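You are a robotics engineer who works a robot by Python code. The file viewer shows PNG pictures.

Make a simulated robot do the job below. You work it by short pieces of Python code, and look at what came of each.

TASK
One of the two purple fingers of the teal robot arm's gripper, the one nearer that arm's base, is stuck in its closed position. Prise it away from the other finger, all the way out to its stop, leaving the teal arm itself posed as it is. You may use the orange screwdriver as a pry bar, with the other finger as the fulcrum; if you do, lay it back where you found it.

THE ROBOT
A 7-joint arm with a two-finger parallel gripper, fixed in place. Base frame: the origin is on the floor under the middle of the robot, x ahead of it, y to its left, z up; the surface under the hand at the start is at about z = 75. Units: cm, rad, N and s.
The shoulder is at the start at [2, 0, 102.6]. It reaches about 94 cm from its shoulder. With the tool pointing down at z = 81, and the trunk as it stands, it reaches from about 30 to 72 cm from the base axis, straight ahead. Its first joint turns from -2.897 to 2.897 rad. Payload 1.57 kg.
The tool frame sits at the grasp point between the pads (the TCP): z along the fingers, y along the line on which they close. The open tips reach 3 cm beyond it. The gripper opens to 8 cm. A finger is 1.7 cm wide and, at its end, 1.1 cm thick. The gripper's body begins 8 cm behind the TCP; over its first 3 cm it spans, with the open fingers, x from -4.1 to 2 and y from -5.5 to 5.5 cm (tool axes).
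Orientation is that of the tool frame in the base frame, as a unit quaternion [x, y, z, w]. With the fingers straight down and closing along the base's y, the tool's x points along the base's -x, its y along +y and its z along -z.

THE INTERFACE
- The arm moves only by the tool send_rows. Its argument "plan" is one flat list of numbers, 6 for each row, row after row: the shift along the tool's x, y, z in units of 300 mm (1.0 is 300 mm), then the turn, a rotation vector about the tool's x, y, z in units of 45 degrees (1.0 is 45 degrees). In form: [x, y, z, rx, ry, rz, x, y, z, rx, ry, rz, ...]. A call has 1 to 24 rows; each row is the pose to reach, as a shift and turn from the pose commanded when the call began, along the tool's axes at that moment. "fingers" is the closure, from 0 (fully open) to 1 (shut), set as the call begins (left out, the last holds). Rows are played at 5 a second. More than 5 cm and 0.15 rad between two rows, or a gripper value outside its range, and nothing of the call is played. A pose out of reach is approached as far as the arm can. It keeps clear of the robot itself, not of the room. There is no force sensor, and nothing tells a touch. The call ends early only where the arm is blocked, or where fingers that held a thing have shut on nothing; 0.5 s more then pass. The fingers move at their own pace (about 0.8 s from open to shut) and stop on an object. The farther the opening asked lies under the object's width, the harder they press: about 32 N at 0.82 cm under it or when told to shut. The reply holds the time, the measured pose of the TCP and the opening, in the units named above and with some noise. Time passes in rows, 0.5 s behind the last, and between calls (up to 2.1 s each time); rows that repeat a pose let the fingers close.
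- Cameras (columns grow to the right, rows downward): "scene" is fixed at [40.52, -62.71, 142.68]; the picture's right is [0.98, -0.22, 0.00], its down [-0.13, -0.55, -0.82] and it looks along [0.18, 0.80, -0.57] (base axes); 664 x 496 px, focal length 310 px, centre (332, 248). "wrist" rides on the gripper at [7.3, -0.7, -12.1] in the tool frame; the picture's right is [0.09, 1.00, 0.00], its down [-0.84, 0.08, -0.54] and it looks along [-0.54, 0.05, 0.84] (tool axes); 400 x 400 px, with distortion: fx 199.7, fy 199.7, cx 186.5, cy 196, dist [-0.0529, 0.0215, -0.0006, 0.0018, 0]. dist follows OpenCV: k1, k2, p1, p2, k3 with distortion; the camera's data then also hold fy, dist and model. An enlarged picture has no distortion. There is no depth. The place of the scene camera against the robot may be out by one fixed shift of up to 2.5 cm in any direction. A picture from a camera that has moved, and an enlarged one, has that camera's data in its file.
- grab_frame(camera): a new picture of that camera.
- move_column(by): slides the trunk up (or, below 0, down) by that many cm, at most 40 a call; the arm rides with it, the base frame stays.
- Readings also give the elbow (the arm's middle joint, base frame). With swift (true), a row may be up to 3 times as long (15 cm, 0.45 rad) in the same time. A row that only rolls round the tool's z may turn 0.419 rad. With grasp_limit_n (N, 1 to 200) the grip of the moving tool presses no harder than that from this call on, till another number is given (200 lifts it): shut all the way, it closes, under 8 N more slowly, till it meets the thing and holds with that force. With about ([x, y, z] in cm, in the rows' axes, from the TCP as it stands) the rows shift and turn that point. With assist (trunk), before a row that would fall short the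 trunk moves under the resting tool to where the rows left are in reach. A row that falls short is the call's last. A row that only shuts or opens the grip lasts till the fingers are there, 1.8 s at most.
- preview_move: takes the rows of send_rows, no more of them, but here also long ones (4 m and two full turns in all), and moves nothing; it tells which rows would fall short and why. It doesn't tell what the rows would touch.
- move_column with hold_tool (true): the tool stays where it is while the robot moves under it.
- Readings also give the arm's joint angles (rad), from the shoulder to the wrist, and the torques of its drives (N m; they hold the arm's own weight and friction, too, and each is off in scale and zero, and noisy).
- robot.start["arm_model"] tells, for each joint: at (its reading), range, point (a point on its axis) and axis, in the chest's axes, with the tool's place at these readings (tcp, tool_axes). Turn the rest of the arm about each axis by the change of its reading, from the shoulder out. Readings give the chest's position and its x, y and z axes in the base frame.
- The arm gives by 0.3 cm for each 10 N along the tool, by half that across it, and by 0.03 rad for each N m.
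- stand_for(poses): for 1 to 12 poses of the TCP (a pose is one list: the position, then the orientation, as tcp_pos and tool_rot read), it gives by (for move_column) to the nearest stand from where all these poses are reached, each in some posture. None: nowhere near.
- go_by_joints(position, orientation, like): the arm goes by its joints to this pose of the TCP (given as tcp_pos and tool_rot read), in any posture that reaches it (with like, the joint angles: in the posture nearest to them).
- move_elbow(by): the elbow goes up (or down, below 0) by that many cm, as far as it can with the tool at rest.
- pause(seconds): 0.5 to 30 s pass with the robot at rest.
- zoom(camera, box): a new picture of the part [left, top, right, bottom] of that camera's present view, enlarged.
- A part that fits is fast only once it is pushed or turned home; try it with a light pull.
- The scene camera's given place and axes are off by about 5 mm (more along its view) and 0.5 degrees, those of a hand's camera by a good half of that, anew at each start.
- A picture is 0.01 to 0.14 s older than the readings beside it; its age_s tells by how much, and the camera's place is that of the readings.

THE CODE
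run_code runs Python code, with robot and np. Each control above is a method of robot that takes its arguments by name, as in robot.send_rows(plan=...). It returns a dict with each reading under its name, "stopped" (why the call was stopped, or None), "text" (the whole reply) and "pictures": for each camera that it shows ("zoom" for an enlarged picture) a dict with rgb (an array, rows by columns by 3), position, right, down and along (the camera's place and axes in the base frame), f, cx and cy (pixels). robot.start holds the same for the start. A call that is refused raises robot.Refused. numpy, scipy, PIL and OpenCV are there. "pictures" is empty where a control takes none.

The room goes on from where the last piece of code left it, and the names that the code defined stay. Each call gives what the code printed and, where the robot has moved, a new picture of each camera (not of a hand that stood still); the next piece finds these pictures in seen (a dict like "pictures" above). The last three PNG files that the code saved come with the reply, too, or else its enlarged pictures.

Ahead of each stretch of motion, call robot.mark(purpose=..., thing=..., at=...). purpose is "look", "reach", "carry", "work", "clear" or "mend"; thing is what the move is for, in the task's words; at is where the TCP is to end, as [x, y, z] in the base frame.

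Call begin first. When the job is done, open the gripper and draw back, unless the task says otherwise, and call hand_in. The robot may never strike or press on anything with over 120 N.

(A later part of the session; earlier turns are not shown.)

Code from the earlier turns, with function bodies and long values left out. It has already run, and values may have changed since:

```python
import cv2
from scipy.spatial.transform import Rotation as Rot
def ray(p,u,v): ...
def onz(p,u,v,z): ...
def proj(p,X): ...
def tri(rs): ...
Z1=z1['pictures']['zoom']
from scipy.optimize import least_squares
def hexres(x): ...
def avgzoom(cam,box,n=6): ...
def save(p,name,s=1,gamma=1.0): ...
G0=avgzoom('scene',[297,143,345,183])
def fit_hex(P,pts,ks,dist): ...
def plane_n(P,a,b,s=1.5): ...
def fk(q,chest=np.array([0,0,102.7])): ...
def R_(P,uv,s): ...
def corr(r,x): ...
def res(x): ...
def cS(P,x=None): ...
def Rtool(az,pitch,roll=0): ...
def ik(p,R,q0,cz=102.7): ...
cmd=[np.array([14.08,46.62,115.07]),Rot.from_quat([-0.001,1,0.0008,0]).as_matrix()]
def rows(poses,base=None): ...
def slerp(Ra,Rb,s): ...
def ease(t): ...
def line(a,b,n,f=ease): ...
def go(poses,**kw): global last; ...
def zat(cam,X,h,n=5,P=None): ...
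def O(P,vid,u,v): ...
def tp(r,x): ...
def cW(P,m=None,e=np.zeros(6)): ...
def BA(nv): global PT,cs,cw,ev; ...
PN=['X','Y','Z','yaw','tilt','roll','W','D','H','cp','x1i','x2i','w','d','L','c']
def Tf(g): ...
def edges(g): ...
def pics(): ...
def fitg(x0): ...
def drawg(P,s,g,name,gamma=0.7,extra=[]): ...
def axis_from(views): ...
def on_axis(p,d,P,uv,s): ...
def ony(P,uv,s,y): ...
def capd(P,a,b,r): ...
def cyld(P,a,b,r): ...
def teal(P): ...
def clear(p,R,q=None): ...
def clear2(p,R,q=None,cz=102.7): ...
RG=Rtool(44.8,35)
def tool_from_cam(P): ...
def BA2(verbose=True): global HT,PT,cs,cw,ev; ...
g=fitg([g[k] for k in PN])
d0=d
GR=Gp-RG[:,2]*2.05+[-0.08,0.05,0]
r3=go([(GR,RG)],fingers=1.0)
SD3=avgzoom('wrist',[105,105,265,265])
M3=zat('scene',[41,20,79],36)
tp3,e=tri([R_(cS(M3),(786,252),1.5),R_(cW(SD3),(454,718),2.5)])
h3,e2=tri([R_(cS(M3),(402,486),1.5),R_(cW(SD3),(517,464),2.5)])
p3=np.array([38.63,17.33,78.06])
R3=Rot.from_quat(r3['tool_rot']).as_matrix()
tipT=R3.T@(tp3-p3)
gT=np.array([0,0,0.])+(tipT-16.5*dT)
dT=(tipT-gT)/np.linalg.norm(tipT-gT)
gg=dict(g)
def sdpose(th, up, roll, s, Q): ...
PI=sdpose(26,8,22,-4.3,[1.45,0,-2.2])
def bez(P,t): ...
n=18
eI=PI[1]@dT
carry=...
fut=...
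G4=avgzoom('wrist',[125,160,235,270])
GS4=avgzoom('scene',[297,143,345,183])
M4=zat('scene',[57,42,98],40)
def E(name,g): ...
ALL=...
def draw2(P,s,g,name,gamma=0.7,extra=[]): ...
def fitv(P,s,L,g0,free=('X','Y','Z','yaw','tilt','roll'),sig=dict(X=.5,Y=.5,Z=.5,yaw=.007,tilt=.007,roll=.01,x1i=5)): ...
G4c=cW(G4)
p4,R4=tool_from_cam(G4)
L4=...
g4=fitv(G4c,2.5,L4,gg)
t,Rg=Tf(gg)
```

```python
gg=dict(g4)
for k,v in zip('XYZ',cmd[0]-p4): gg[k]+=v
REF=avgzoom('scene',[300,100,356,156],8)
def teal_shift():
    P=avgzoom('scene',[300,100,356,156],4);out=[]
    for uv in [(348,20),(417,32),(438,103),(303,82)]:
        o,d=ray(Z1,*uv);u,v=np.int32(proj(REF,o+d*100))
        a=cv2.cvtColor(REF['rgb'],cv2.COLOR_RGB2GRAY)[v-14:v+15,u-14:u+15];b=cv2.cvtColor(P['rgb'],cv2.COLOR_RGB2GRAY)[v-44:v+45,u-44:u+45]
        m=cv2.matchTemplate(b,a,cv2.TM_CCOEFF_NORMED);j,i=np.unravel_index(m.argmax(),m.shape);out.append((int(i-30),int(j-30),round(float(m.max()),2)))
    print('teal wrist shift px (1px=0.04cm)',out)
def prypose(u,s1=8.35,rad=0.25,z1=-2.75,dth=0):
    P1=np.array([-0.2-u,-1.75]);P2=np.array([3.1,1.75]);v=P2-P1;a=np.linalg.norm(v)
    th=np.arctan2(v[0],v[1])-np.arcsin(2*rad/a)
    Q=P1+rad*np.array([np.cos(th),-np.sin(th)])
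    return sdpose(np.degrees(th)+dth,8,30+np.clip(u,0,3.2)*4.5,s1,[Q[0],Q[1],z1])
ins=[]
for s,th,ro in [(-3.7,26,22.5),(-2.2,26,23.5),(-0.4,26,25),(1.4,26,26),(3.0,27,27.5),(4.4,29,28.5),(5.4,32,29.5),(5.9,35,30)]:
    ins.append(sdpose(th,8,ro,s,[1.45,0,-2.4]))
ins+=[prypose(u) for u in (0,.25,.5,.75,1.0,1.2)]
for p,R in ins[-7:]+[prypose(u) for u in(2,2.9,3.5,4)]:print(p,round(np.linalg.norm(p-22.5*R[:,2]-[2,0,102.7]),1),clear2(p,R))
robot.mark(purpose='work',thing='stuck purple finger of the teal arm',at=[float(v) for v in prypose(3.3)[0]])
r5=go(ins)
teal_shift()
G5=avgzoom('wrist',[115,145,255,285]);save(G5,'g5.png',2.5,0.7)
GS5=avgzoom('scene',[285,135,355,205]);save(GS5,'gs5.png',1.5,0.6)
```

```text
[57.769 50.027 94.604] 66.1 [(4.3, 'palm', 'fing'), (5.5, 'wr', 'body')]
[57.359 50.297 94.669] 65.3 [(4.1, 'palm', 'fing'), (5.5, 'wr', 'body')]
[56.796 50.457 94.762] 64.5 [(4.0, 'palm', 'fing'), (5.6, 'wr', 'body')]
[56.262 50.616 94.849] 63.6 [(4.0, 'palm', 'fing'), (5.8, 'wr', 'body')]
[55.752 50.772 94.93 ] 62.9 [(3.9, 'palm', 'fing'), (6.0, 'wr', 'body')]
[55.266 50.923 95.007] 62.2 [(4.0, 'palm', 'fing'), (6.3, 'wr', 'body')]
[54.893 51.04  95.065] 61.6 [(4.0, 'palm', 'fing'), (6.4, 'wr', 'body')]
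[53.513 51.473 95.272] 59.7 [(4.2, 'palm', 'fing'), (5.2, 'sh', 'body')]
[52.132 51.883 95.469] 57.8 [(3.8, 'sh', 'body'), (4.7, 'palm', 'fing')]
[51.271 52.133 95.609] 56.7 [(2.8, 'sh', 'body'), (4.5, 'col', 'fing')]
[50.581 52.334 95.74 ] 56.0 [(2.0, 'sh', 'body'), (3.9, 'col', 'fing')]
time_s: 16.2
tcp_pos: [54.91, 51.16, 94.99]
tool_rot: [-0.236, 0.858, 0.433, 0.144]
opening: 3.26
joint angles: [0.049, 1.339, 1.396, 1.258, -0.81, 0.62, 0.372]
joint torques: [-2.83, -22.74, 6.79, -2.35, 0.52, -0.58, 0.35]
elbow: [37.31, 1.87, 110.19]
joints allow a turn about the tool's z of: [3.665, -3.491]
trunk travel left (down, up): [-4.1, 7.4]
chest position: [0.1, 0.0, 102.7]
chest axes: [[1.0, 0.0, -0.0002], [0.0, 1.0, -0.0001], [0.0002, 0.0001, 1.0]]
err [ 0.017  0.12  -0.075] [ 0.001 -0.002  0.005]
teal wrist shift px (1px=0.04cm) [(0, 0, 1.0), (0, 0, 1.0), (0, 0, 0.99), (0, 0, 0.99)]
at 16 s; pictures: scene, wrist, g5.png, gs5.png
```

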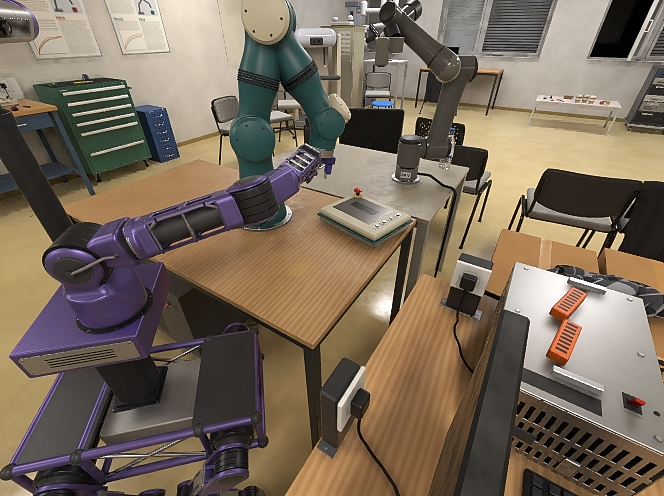

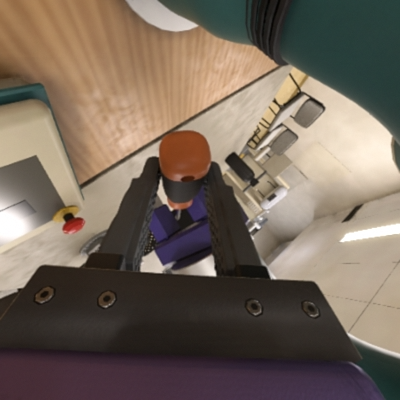

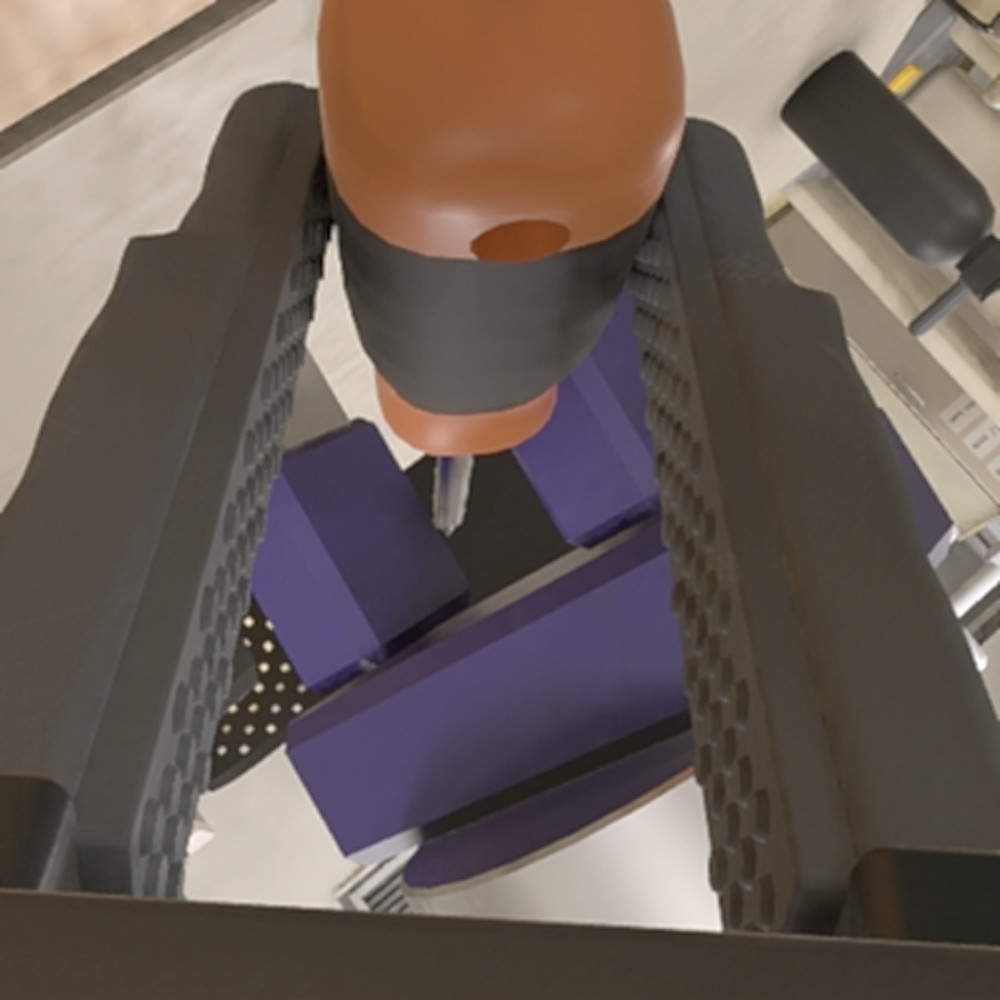

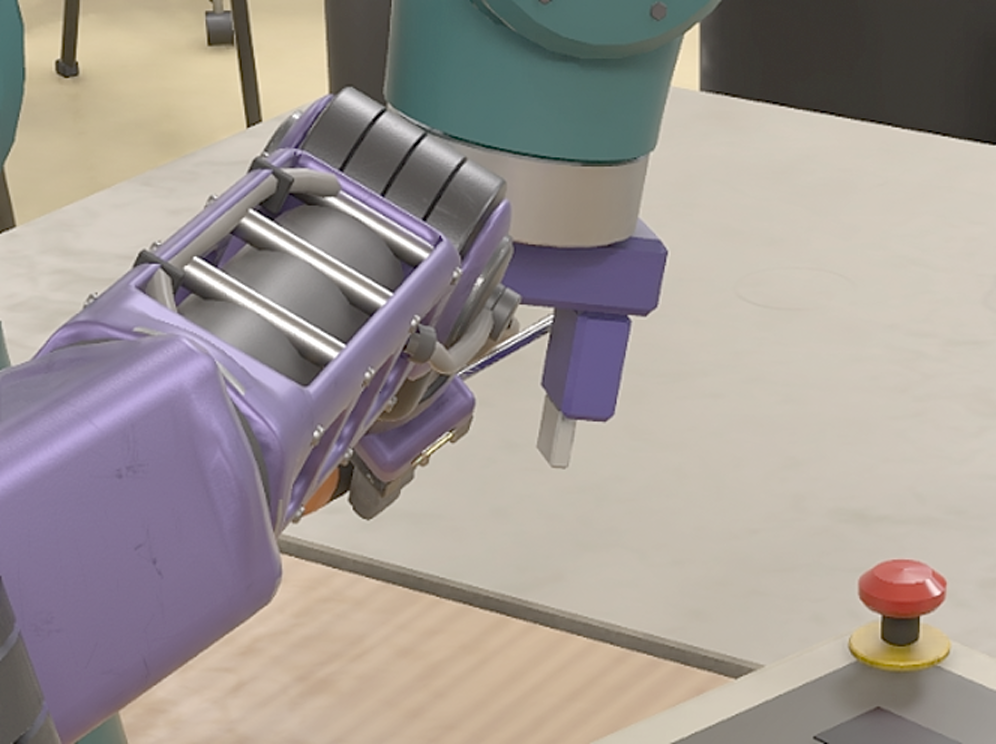

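```python
G5c=cW(G5);p5,R5=tool_from_cam(G5);print(p5,cmd[0])
L5=[('2on',(251,598),(308,688)),('2in',(283,472),(385,645)),('2ib',(378,432),(470,585)),('1if',(514,453),(568,541)),('1of',(573,380),(643,496)),('1on',(592,362),(655,465)),('pb',(295,748),(664,552)),('pb0',(292,722),(655,523)),('prf',(287,752),(347,855)),('pt',(350,855),(685,709)),('2st',(388,643),(468,588)),('1t',(570,541),(643,499)),('2t',(310,689),(360,659))]
g5=fitv(G5c,2.5,L5,g4,free=('X','Y','Z','yaw','tilt','roll','x1i'))
draw2(G5c,2.5,g5,'g5o.png',extra=[(p5+R5@tipT,p5+R5@(tipT-dT*10))])
t,Rg=Tf(g5);print('tip in teal frame',Rg.T@(p5+R5@tipT-t),Rg.T@R5@dT,proj(G5c,p5+R5@tipT)*2.5)
t,Rg=Tf(gg);print('planned',Rg.T@(cmd[0]+cmd[1]@tipT-t),Rg.T@cmd[1]@dT)
```

```text
[54.903 50.901 95.099] [54.893 51.04  95.065]
[ 3.6  1.5 -1.1 -0.2  0.2  0.6  0.8  0.7 -1.3 -0.3 -0.3  0.2  1.2  0.8
  1.2  1.1 -1.6 -1.2 -0.6  0.4 -0.4  0.3  1.5  2.1  0.2  1.4 -0.6 -0.5
  0.1 -0.4  0.  -2.4 -0.3] {'X': 62.13, 'Y': 60.329, 'Z': 96.415, 'yaw': 0.064, 'tilt': 0.197, 'roll': -0.037, 'x1i': -1.47}
tip in teal frame [ 5.094  3.993 -1.39 ] [0.721 0.674 0.161] [445.836 533.825]
planned [ 4.827  3.696 -1.588] [0.725 0.674 0.139]
at 16 s; pictures: g5o.png
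```

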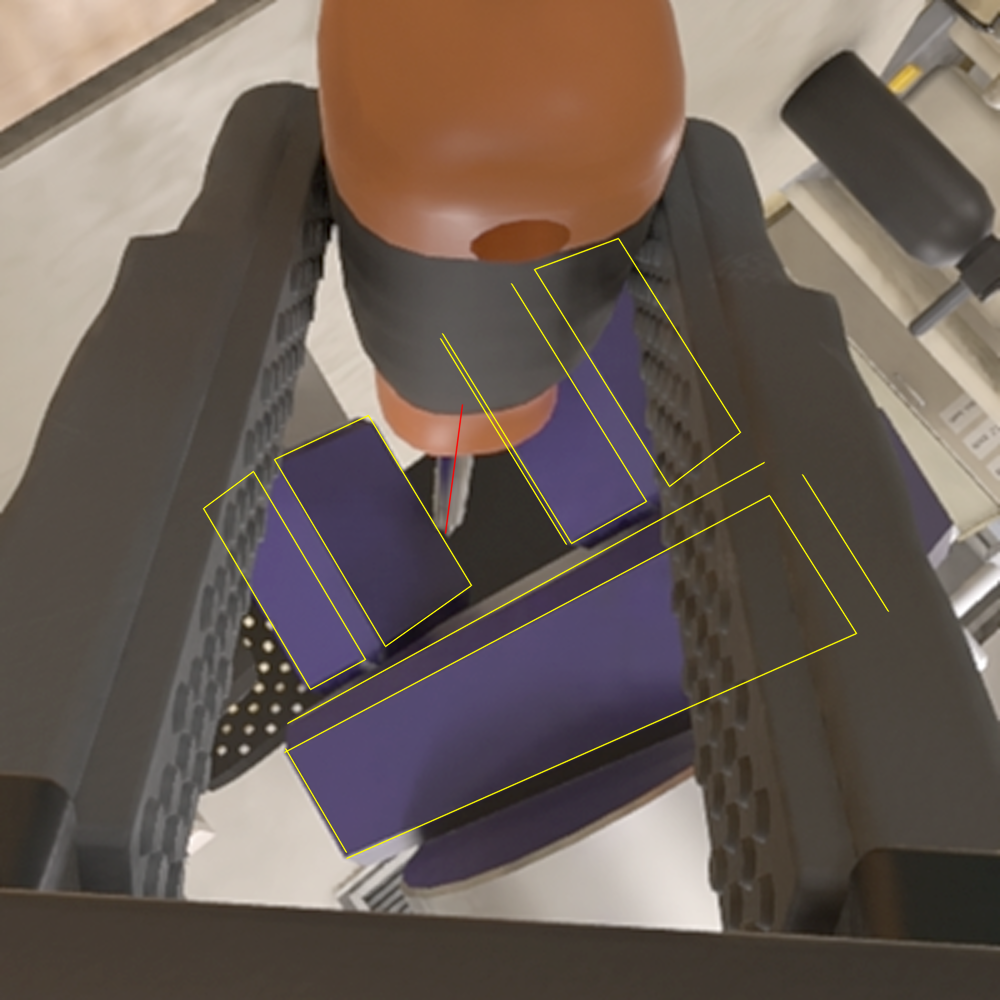

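```python
r6=go([prypose(u) for u in (1.4,1.7,2.0,2.3,2.6,2.85,3.05,3.2)])
teal_shift()
G6=avgzoom('wrist',[115,145,255,285]);save(G6,'g6.png',2.5,0.6)
GS6=avgzoom('scene',[285,135,355,205]);save(GS6,'gs6.png',1.5,0.6)
```

```text
time_s: 18.1
tcp_pos: [52.5, 51.62, 95.38]
tool_rot: [-0.127, 0.863, 0.464, 0.157]
opening: 3.26
joint angles: [0.07, 1.185, 1.236, 1.473, -0.808, 0.295, 0.724]
joint torques: [-12.86, -19.94, 8.96, 1.63, 1.46, 0.3, 0.67]
elbow: [35.75, 1.04, 114.9]
joints allow a turn about the tool's z of: [3.84, -4.014]
trunk travel left (down, up): [-4.1, 7.4]
chest position: [-0.08, -0.03, 102.56]
chest axes: [[1.0, -0.0001, -0.001], [0.0001, 1.0, 0.0001], [0.001, -0.0001, 1.0]]
err [ 0.799 -0.383 -0.148] [ 0.004 -0.013 -0.001]
teal wrist shift px (1px=0.04cm) [(0, 0, 1.0), (0, 0, 0.99), (0, 0, 0.98), (0, 0, 0.99)]
at 18 s; pictures: scene, wrist, g6.png, gs6.png
```

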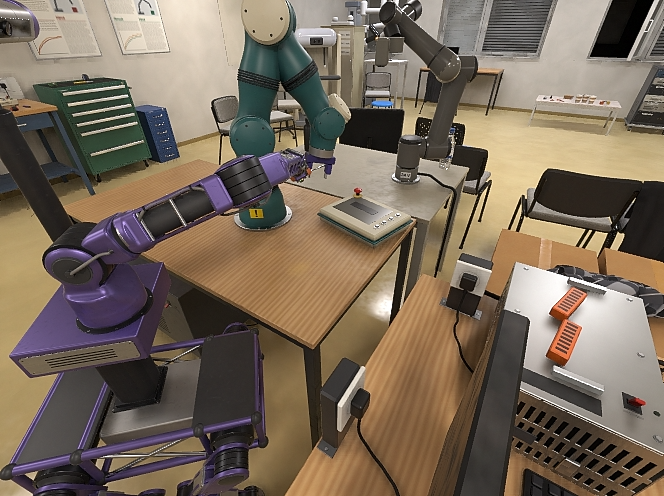

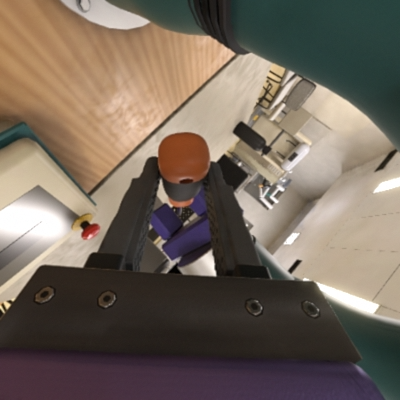

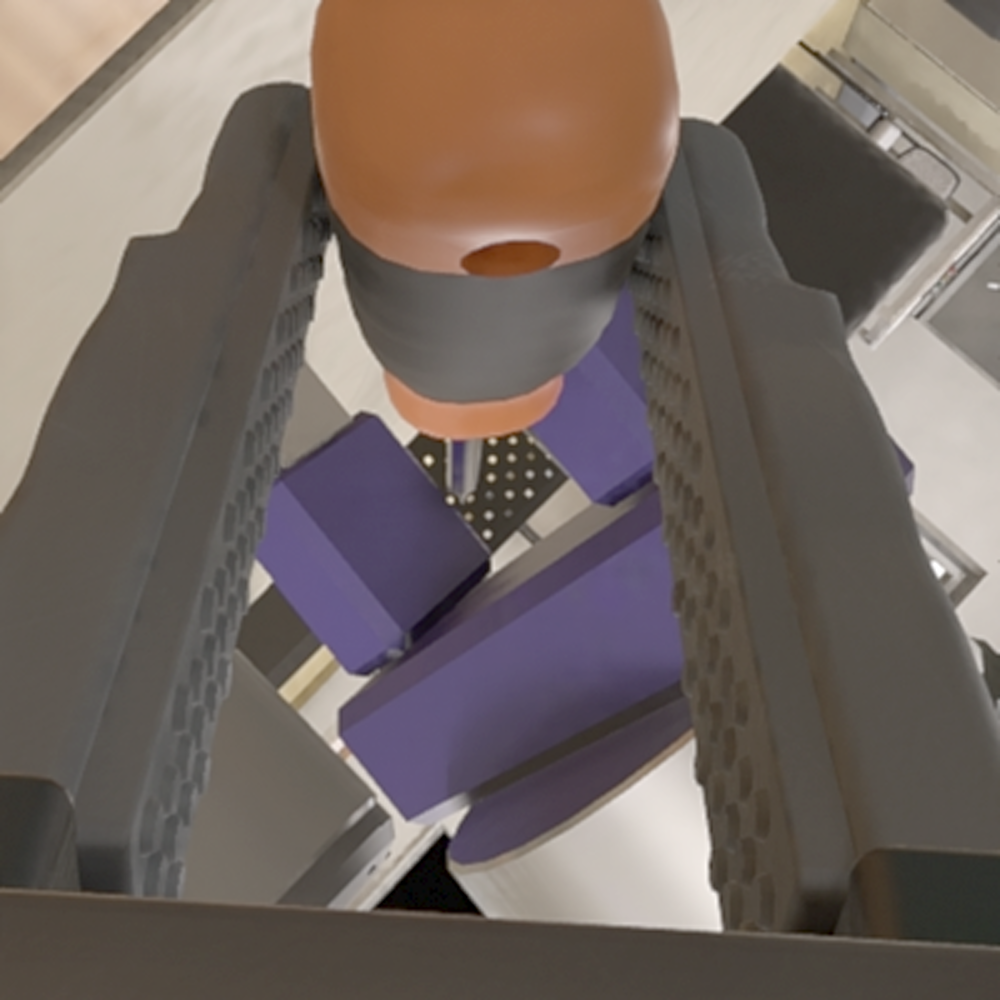

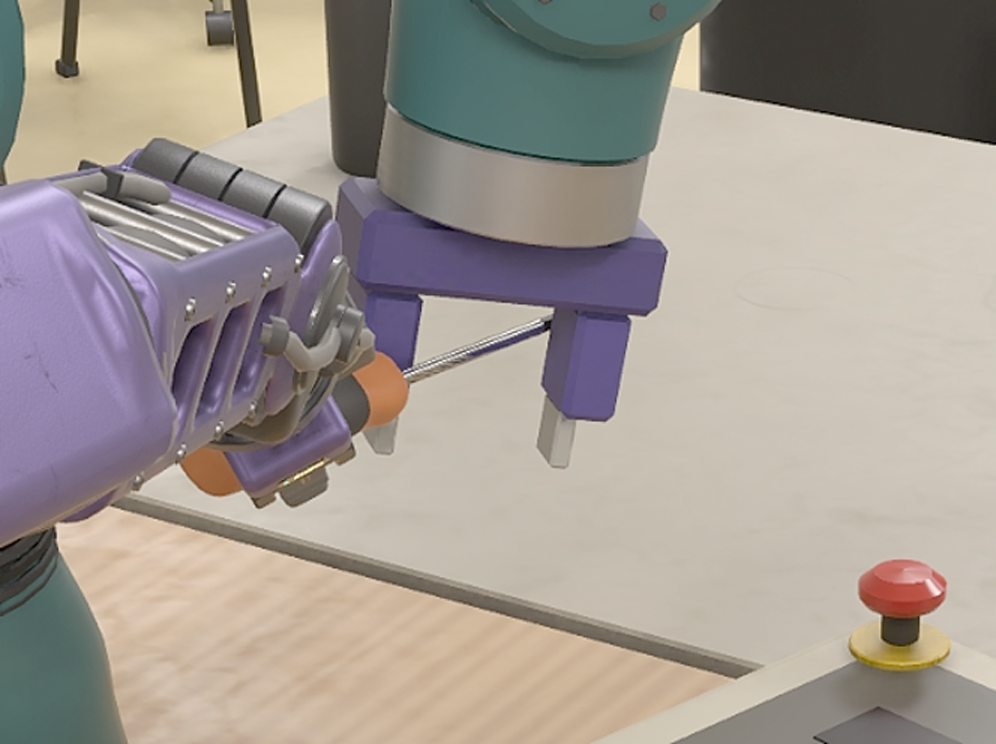

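```python
def edge_pos(P,g,name,rng=14,zs=(0.1,0.9),key='x1i'):
    t,R=Tf(g);A,B=[proj(P,t+R@np.array(p)) for p in E(name,g)]
    g2=dict(g);g2[key]+=1;A2,B2=[proj(P,t+R@np.array(p)) for p in E(name,g2)]
    n=np.array([A[1]-B[1],B[0]-A[0]]);n/=np.linalg.norm(n);k=((A2+B2-A-B)/2)@n
    from scipy.ndimage import map_coordinates
    off=np.arange(-rng,rng+.01,.25);pts=A+np.linspace(*zs,30)[:,None,None]*(B-A)+off[None,:,None]*n
    prof=map_coordinates(P['rgb'][...,1].astype(float),[pts[...,1],pts[...,0]],order=1).mean(0)
    gr=np.abs(np.gradient(prof));i=gr.argmax();w=gr[max(0,i-8):i+9]**2
    return g[key]+(off[max(0,i-8):i+9]@w/w.sum())/k
gs=dict(g);print('before',edge_pos(cS(G0),gs,'1in'),edge_pos(cS(G0),gs,'2on',key='x2i'),edge_pos(cS(G0),gs,'2ib',zs=(.1,.6),key='x2i'))
GS6b=avgzoom('scene',[297,143,345,183]);save(GS6b,'gs6b.png',1.5,0.6)
gs['x1i']=-2.9;print('now',edge_pos(cS(GS6b),gs,'1in',zs=(.5,.9)),edge_pos(cS(GS6b),gs,'2on',key='x2i'))
G6c=cW(G6);p6,R6=tool_from_cam(G6)
L6=[('2of',(256,558),(347,670)),('2in',(285,485),(409,631)),('2ib',(380,420),(489,553)),('1if',(530,432),(594,502)),('1on',(595,347),(640,400)),('pb',(345,737),(660,528)),('pb0',(343,707),(650,489)),('prf',(339,736),(407,819)),('pt',(412,818),(680,680)),('2st',(412,628),(487,562)),('1t',(597,501),(650,461))]
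g6=fitv(G6c,2.5,L6,dict(g5,x1i=-2.9),free=('X','Y','Z','yaw','tilt','roll','x1i'))
draw2(G6c,2.5,g6,'g6o.png',extra=[(p6+R6@tipT,p6+R6@(tipT-dT*10))])
t,Rg=Tf(g6);print('tip in teal frame',Rg.T@(p6+R6@tipT-t),Rg.T@R6@dT)
print(clear2(np.array(r6['tcp_pos']),Rot.from_quat(r6['tool_rot']).as_matrix(),np.array(r6['joint angles'])))
A6=avgzoom('scene',[225,105,355,215]);save(A6,'a6.png',1.5,0.7)
```

```text
before -0.23118360508544122 3.1085879112959414 3.0773214199229972
now -3.1599353001349715 3.104097236617165
[-0.6  0.6  0.1 -0.9 -0.2  1.3  0.8 -1.6  0.1  0.1  2.3  3.5  0.5 -1.1
 -0.3  0.3 -2.5  1.2 -2.2  0.6  0.3  1.2 -0.2  0.  -0.2  0.1 -0.6  0.4
  0. ] {'X': 62.048, 'Y': 60.346, 'Z': 96.295, 'yaw': 0.065, 'tilt': 0.193, 'roll': -0.033, 'x1i': -2.854}
tip in teal frame [ 4.821  2.303 -1.206] [0.837 0.523 0.162]
[(4.2, 'sh', 'body'), (4.4, 'palm', 'fing')]
at 18 s; pictures: gs6b.png, g6o.png, a6.png
```

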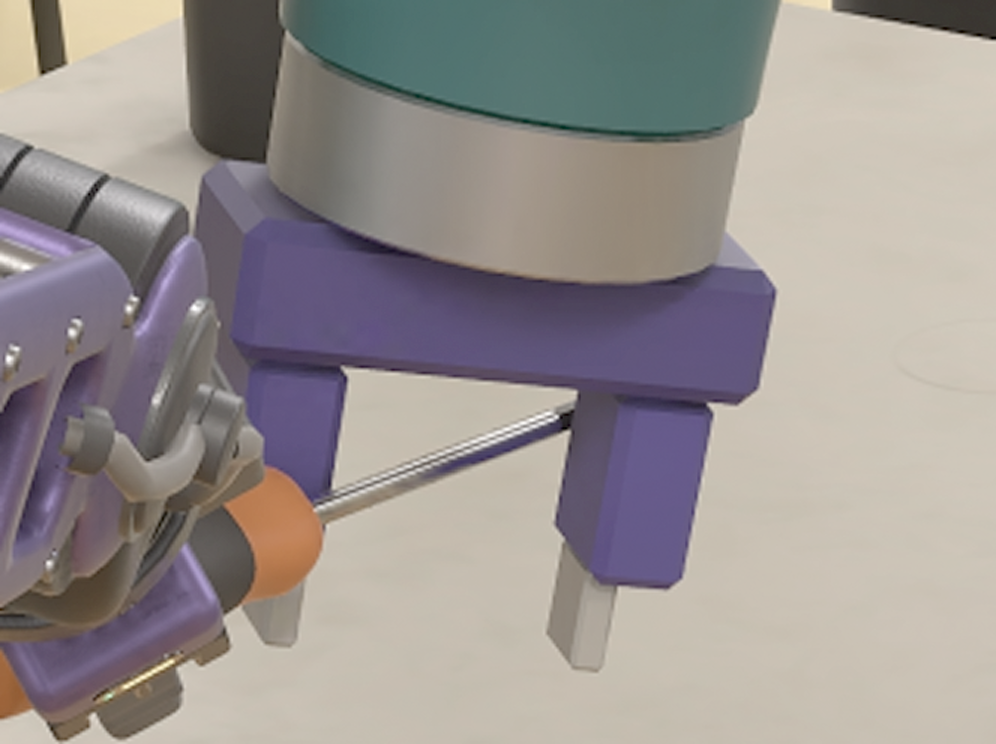

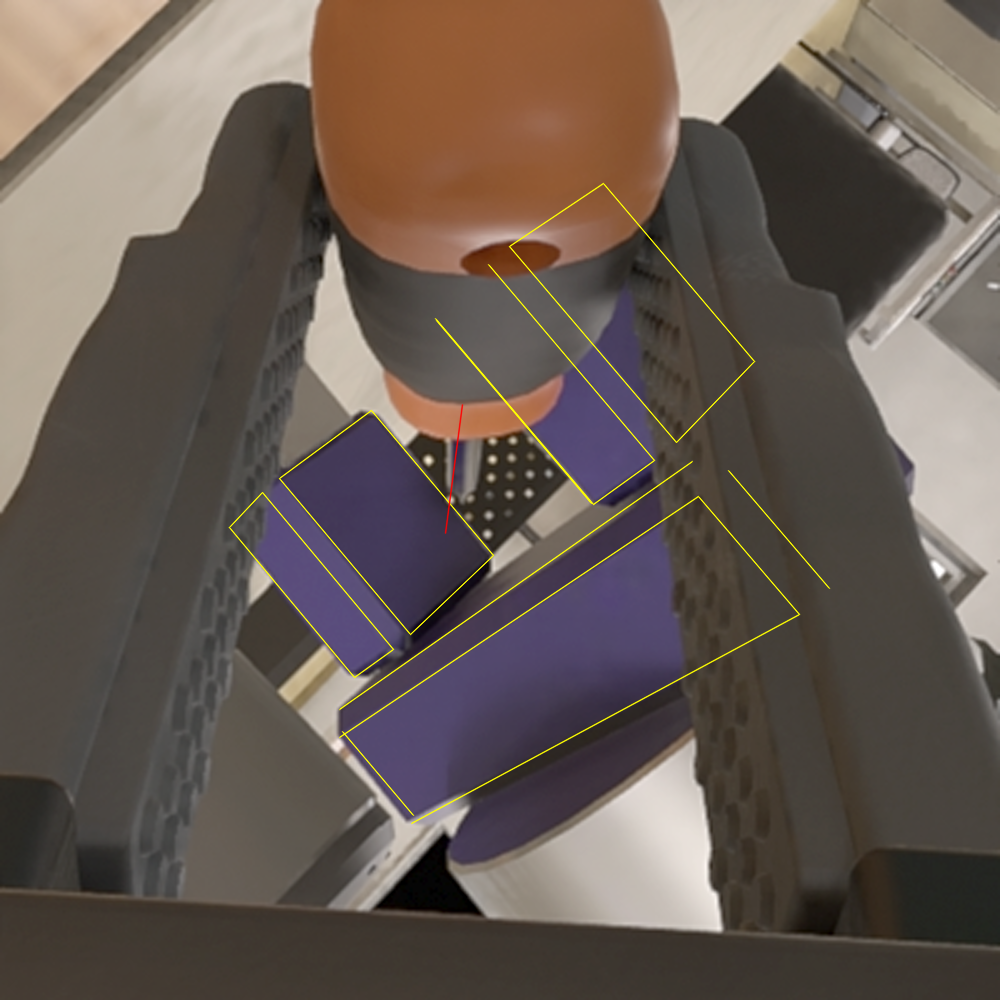

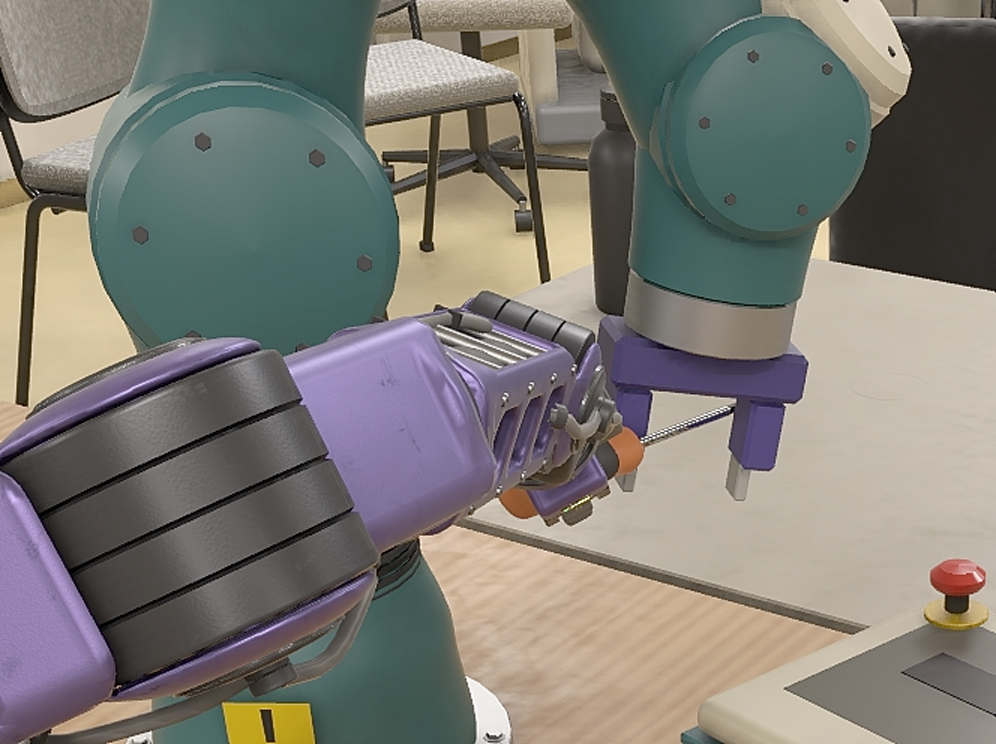

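```python
print('right after move',edge_pos(cS(GS6),gs,'1in',zs=(.5,.9)),edge_pos(cS(GS6),gs,'2on',key='x2i'))
P=avgzoom('scene',[285,135,355,205]);print('now',edge_pos(cS(P),gs,'1in',zs=(.5,.9)),edge_pos(cS(P),gs,'2on',key='x2i'))
rr=robot.grab_frame(camera='wrist');print(rr['text']);print(tool_from_cam(rr['pictures']['wrist'])[0],p6,cmd[0])
```

```text
right after move -3.1763645663932345 3.085446414096845
now -3.176270811875267 3.085311181559873
taken
[52.422 51.598 95.367] [52.422 51.598 95.367] [51.701 52.003 95.528]
at 18 s; pictures: 219_zoom.png, 220_zoom.png, 221_zoom.png
```

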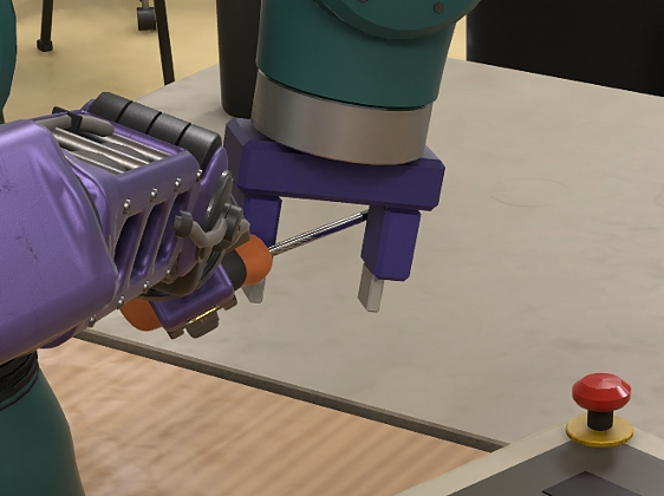

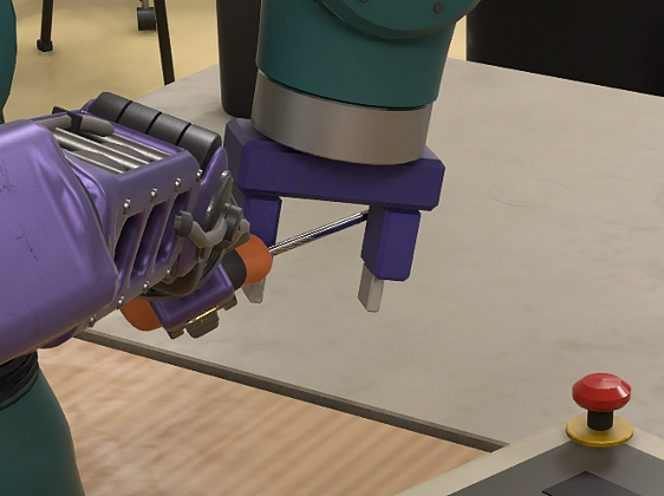

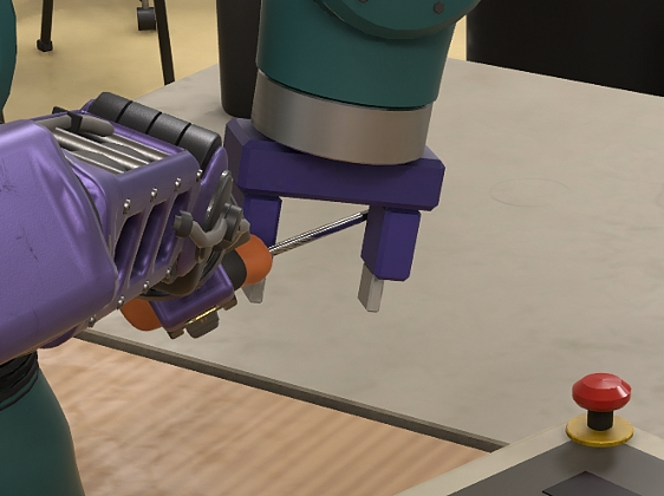

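```python
r7=go([prypose(u) for u in (3.35,3.45)])
teal_shift()
GS7=avgzoom('scene',[297,143,345,183]);save(GS7,'gs7.png',1.5,0.6)
print('now',edge_pos(cS(GS7),gs,'1in',zs=(.5,.9)),edge_pos(cS(GS7),gs,'2on',key='x2i'))
G7=avgzoom('wrist',[115,145,255,285]);save(G7,'g7.png',2.5,0.6)
```

```text
time_s: 18.5
tcp_pos: [52.48, 51.75, 95.51]
tool_rot: [-0.12, 0.863, 0.462, 0.165]
opening: 3.27
joint angles: [0.061, 1.154, 1.204, 1.491, -0.81, 0.26, 0.759]
joint torques: [-17.48, -19.34, 9.72, 3.54, 1.7, 0.59, 0.63]
elbow: [35.6, 1.46, 115.94]
joints allow a turn about the tool's z of: [3.84, -4.014]
trunk travel left (down, up): [-4.1, 7.4]
chest position: [-0.06, -0.01, 102.56]
chest axes: [[1.0, -0.0001, -0.0012], [0.0001, 1.0, -0.0001], [0.0012, 0.0001, 1.0]]
err [ 1.138 -0.362 -0.086] [ 0.008 -0.02  -0.004]
teal wrist shift px (1px=0.04cm) [(0, 0, 1.0), (0, 0, 0.99), (0, 0, 0.98), (0, 0, 0.99)]
now -3.161465949633777 3.1026134829096876
at 19 s; pictures: scene, wrist, gs7.png, g7.png
```

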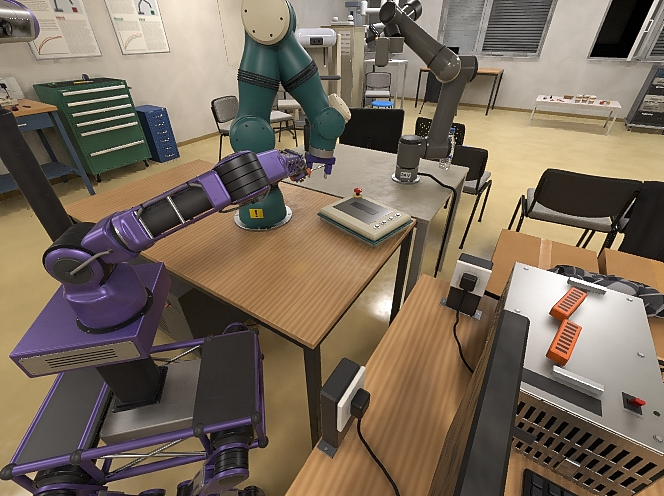

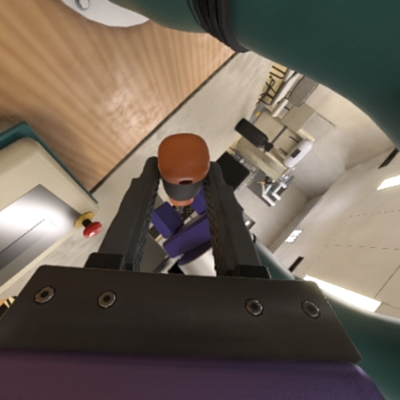

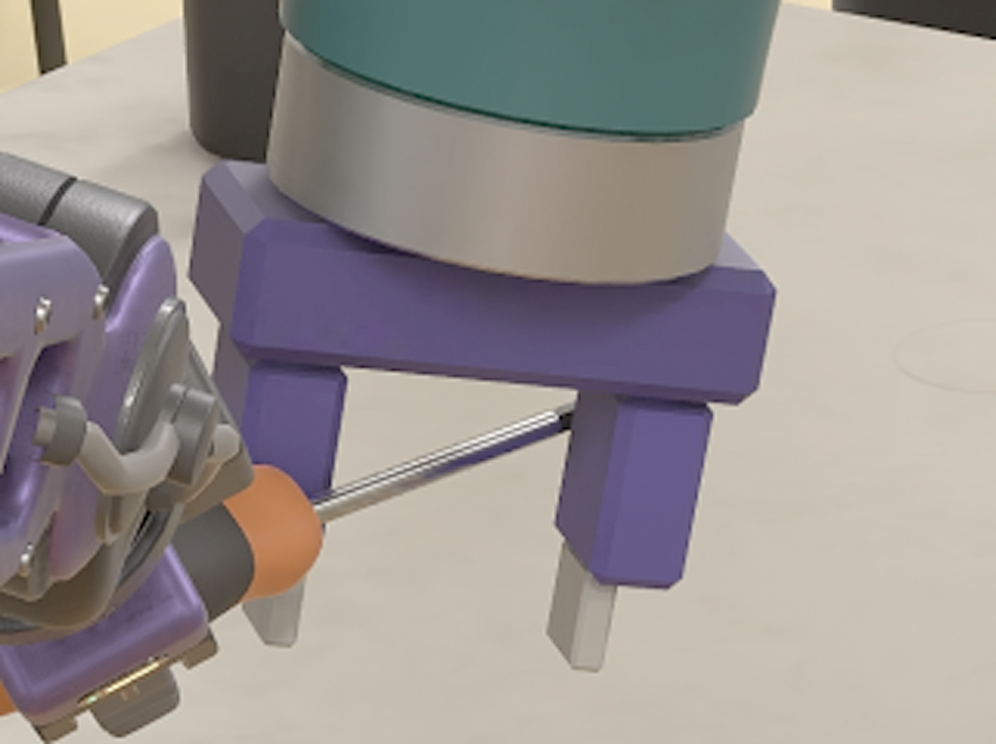

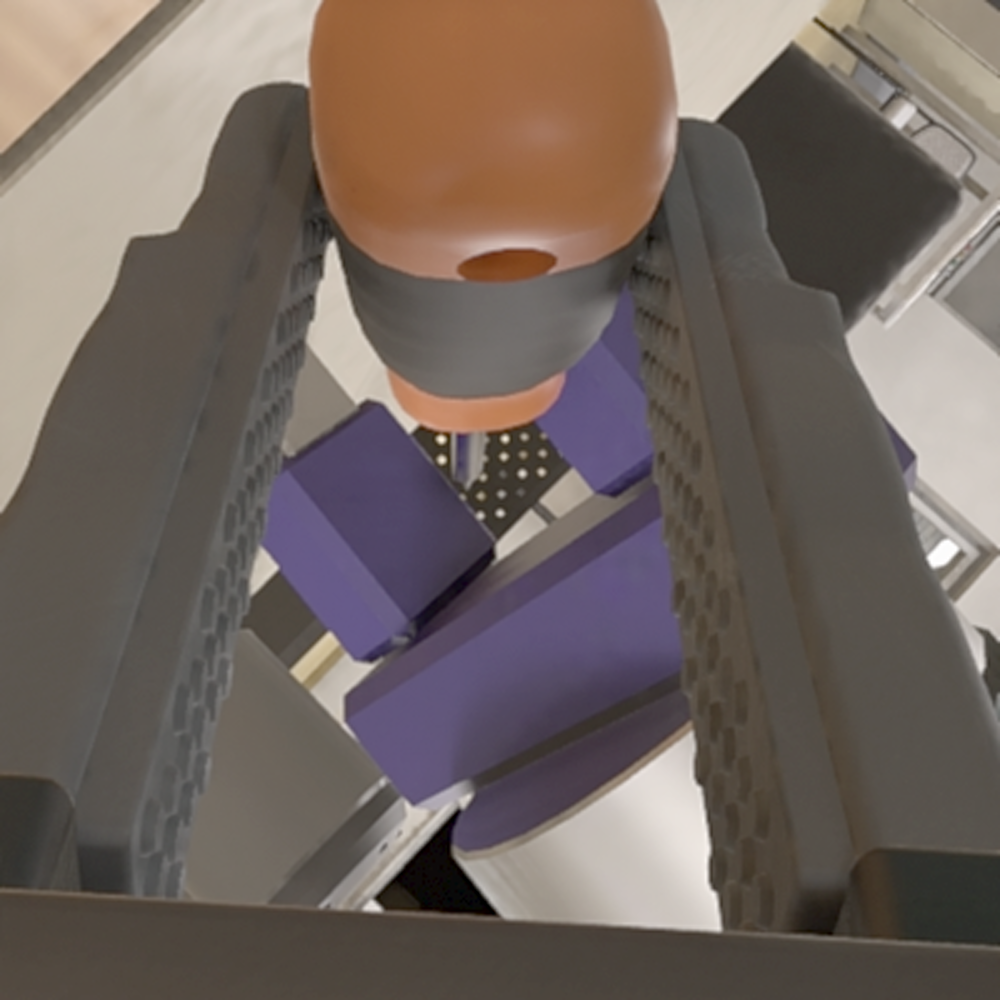

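```python
tipT0=tipT.copy();dT0=dT.copy();holeT0=R3.T@(h3-p3);gT0=gT.copy()
def inhand(P,tipuv,holeuv):
    Pc=cW(P);pp,RR=tool_from_cam(P)
    Pr=cW(G4);pr,Rr=tool_from_cam(G4)
    b1=np.array([477,546])-proj(Pr,pr+Rr@tipT0)*2.5;b2=np.array([573,170])-proj(Pr,pr+Rr@holeT0)*2.5;k=P['f']/G4['f']
    def f(x,p):return gT0+np.cross(dT0,[0,1,0])*x[2]+Rot.from_rotvec(np.array([0,x[0],0])+np.cross(dT0,[0,1,0])*x[1]).apply(p-gT0)
    r=least_squares(lambda x:np.r_[proj(Pc,pp+RR@f(x,tipT0))*2.5+b1*k-tipuv,proj(Pc,pp+RR@f(x,holeT0))*2.5+b2*k-holeuv],[0,0,0])
    print(np.degrees(r.x[:2]),r.x[2],r.fun);return r.x,f
x,f=inhand(G7,(468,487),(507,266));x[1]=0
tipT=f(x,tipT0);gT=f(x,gT0);dT=(tipT-gT)/np.linalg.norm(tipT-gT);print(tipT,dT)
t,Rg=Tf(gg);e=Rg.T@cmd[1]@dT;tp_=Rg.T@(cmd[0]+cmd[1]@tipT-t);print(tp_,e,np.degrees(np.arctan2(e[0],e[1])),np.degrees(np.arcsin(e[2])),tp_-4.7*e)
out=[sdpose(th,5,ro,s,[0,0,-2.65]) for s,th,ro in [(4.7,53.5,43),(4.5,50,41),(3.7,46,38.5),(2.2,44,35.5),(0.2,43,32),(-2.2,43,28),(-4.8,43,24)]]
def placepose(x):
    R=RG@Rot.from_rotvec([0,-x[0],0]).as_matrix();return GR+RG@gT0-R@f(x,gT0),R
PL=placepose(x);ABV=PL[0]+[0,0,3.0];eO=out[-1][1]@dT
n=15
def eo(t):return 1-(1-t)**1.5
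back=[(bez([out[-1][0],out[-1][0]-eO*9.5,ABV+[0,0,9],ABV],eo((i+1)/n)),slerp(out[-1][1],PL[1],1-(1-min(1,(i+1)/12))**2)) for i in range(n)]
path=[tuple(cmd)]+out+back
print(np.round([np.linalg.norm(a[0]-b[0]) for a,b in zip(path[1:],path)],1),np.round([Rot.from_matrix(a[1]@b[1].T).magnitude() for a,b in zip(path[1:],path)],2))
for p,R in path:print(p,p+R@tipT,round(np.linalg.norm(p-22.5*R[:,2]-[2,0,102.7]),1),clear2(p,R)[0])
print(robot.preview_move(plan=rows(out+back+[PL]))['text'])
```

```text
[3.892 1.482] 0.01775999842521836 [2.056 0.113 4.803 0.318]
[-12.398   0.033  13.16 ] [-0.736  0.002  0.677]
[ 3.216  3.014 -2.373] [0.826 0.556 0.091] 56.088211122527646 5.21122590393819 [-0.668  0.403 -2.8  ]
[1.4 0.8 1.2 1.5 2.  2.4 2.6 3.  3.2 3.3 3.3 3.2 3.  2.7 2.4 2.1 1.9 1.6
 1.3 1.1 0.8 0.5] [0.05 0.07 0.08 0.06 0.06 0.07 0.07 0.09 0.08 0.07 0.07 0.06 0.05 0.04
 0.03 0.03 0.02 0.01 0.   0.   0.   0.  ]
[51.342 52.112 95.596] [64.892 63.866 93.33 ] 56.8 (2.9, 'sh', 'body')
[52.458 51.328 95.616] [65.469 63.677 93.356] 57.9 (4.3, 'sh', 'body')
[52.874 50.643 95.565] [65.137 63.751 93.402] 58.6 (5.0, 'palm', 'fing')
[53.02  49.461 95.532] [64.379 63.377 93.491] 59.0 (6.0, 'palm', 'fing')
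[52.408 48.041 95.599] [63.318 62.318 93.595] 58.2 (6.0, 'col', 'fing')
[51.32  46.367 95.725] [62.027 60.796 93.713] 56.5 (5.9, 'col', 'fing')
[49.752 44.558 95.916] [60.512 58.939 93.849] 54.1 (5.8, 'col', 'fing')
[48.054 42.596 96.112] [58.871 56.927 93.995] 51.5 (6.3, 'col', 'fing')
[46.36  40.149 96.07 ] [57.469 54.233 93.806] 48.4 (7.6, 'col', 'fing')
[44.868 37.361 95.666] [56.249 51.208 93.297] 45.4 (9.5, 'col', 'fing')
[43.57  34.419 94.963] [55.2   48.045 92.524] 42.3 (11.9, 'col', 'fing')
[42.455 31.48  94.017] [54.309 44.905 91.538] 39.5 (14.5, 'col', 'fing')
[41.514 28.672 92.884] [53.565 41.916 90.384] 36.8 (17.2, 'col', 'fing')
[40.734 26.093 91.612] [52.955 39.179 89.107] 34.4 (19.7, 'col', 'fing')
[40.102 23.816 90.247] [52.466 36.768 87.747] 32.4 (22.0, 'col', 'fing')
[39.604 21.887 88.834] [52.085 34.728 86.344] 30.8 (23.9, 'col', 'fing')
[39.227 20.328 87.411] [51.798 33.083 84.933] 29.5 (25.5, 'col', 'fing')
[38.954 19.138 86.019] [51.589 31.832 83.551] 28.6 (26.7, 'col', 'fing')
[38.769 18.296 84.696] [51.443 30.953 82.235] 28.1 (27.5, 'col', 'fing')
[38.656 17.762 83.483] [51.343 30.406 81.025] 27.8 (28.1, 'col', 'fing')
[38.598 17.477 82.428] [51.284 30.121 79.969] 27.8 (28.3, 'col', 'fing')
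[38.577 17.368 81.594] [51.263 30.013 79.135] 27.8 (28.5, 'col', 'fing')
[38.573 17.353 81.131] [51.26  29.997 78.673] 27.9 (28.5, 'col', 'fing')
every row is in reach
at 19 s; pictures: scene, wrist
```

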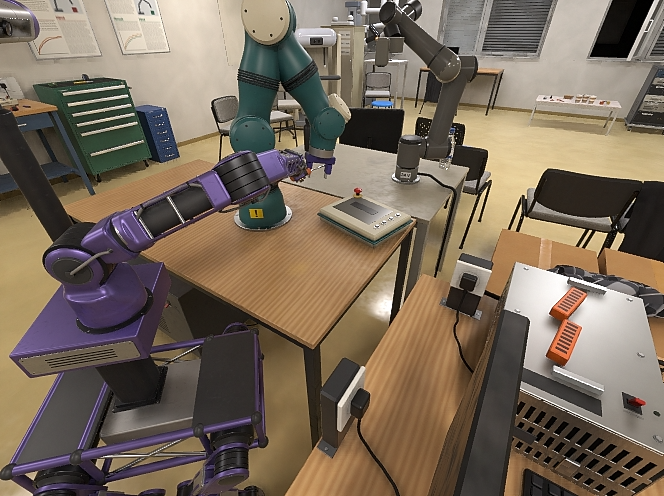

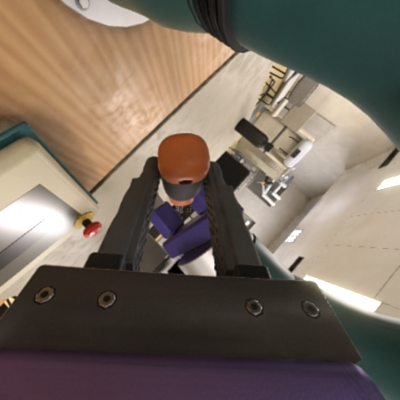

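```python
robot.mark(purpose='carry',thing='orange screwdriver',at=[float(v) for v in PL[0]])
r8=go(out+back)
teal_shift()
GS8=avgzoom('scene',[297,143,345,183]);save(GS8,'gs8.png',1.5,0.6)
print('now',edge_pos(cS(GS8),gs,'1in',zs=(.5,.9)),edge_pos(cS(GS8),gs,'2on',key='x2i'))
G8=avgzoom('wrist',[125,160,235,270]);save(G8,'g8.png',2.5,0.7)
M8=zat('scene',[41,20,79],36);save(M8,'m8.png',1.5,0.7)
```

```text
time_s: 23.4
tcp_pos: [38.64, 17.37, 81.01]
tool_rot: [-0.361, 0.872, 0.127, 0.306]
opening: 3.23
joint angles: [-0.115, 0.482, 0.162, 2.539, -0.529, -0.529, 0.0]
joint torques: [-2.58, -12.34, -0.34, -3.18, -0.19, -0.76, 0.12]
elbow: [21.67, 2.94, 133.01]
joints allow a turn about the tool's z of: [5.411, -4.712]
trunk travel left (down, up): [-4.1, 7.4]
chest position: [0.09, -0.11, 102.71]
chest axes: [[1.0, 0.0, 0.0001], [0.0, 1.0, 0.0], [-0.0001, 0.0, 1.0]]
err [ 0.067  0.017 -0.121] [-0.002  0.003  0.003]
teal wrist shift px (1px=0.04cm) [(0, 0, 0.99), (0, 0, 0.99), (0, 0, 0.98), (0, 0, 0.99)]
now -3.1620500908013454 3.1009410552330534
at 23 s; pictures: scene, wrist, gs8.png, g8.png, m8.png
```

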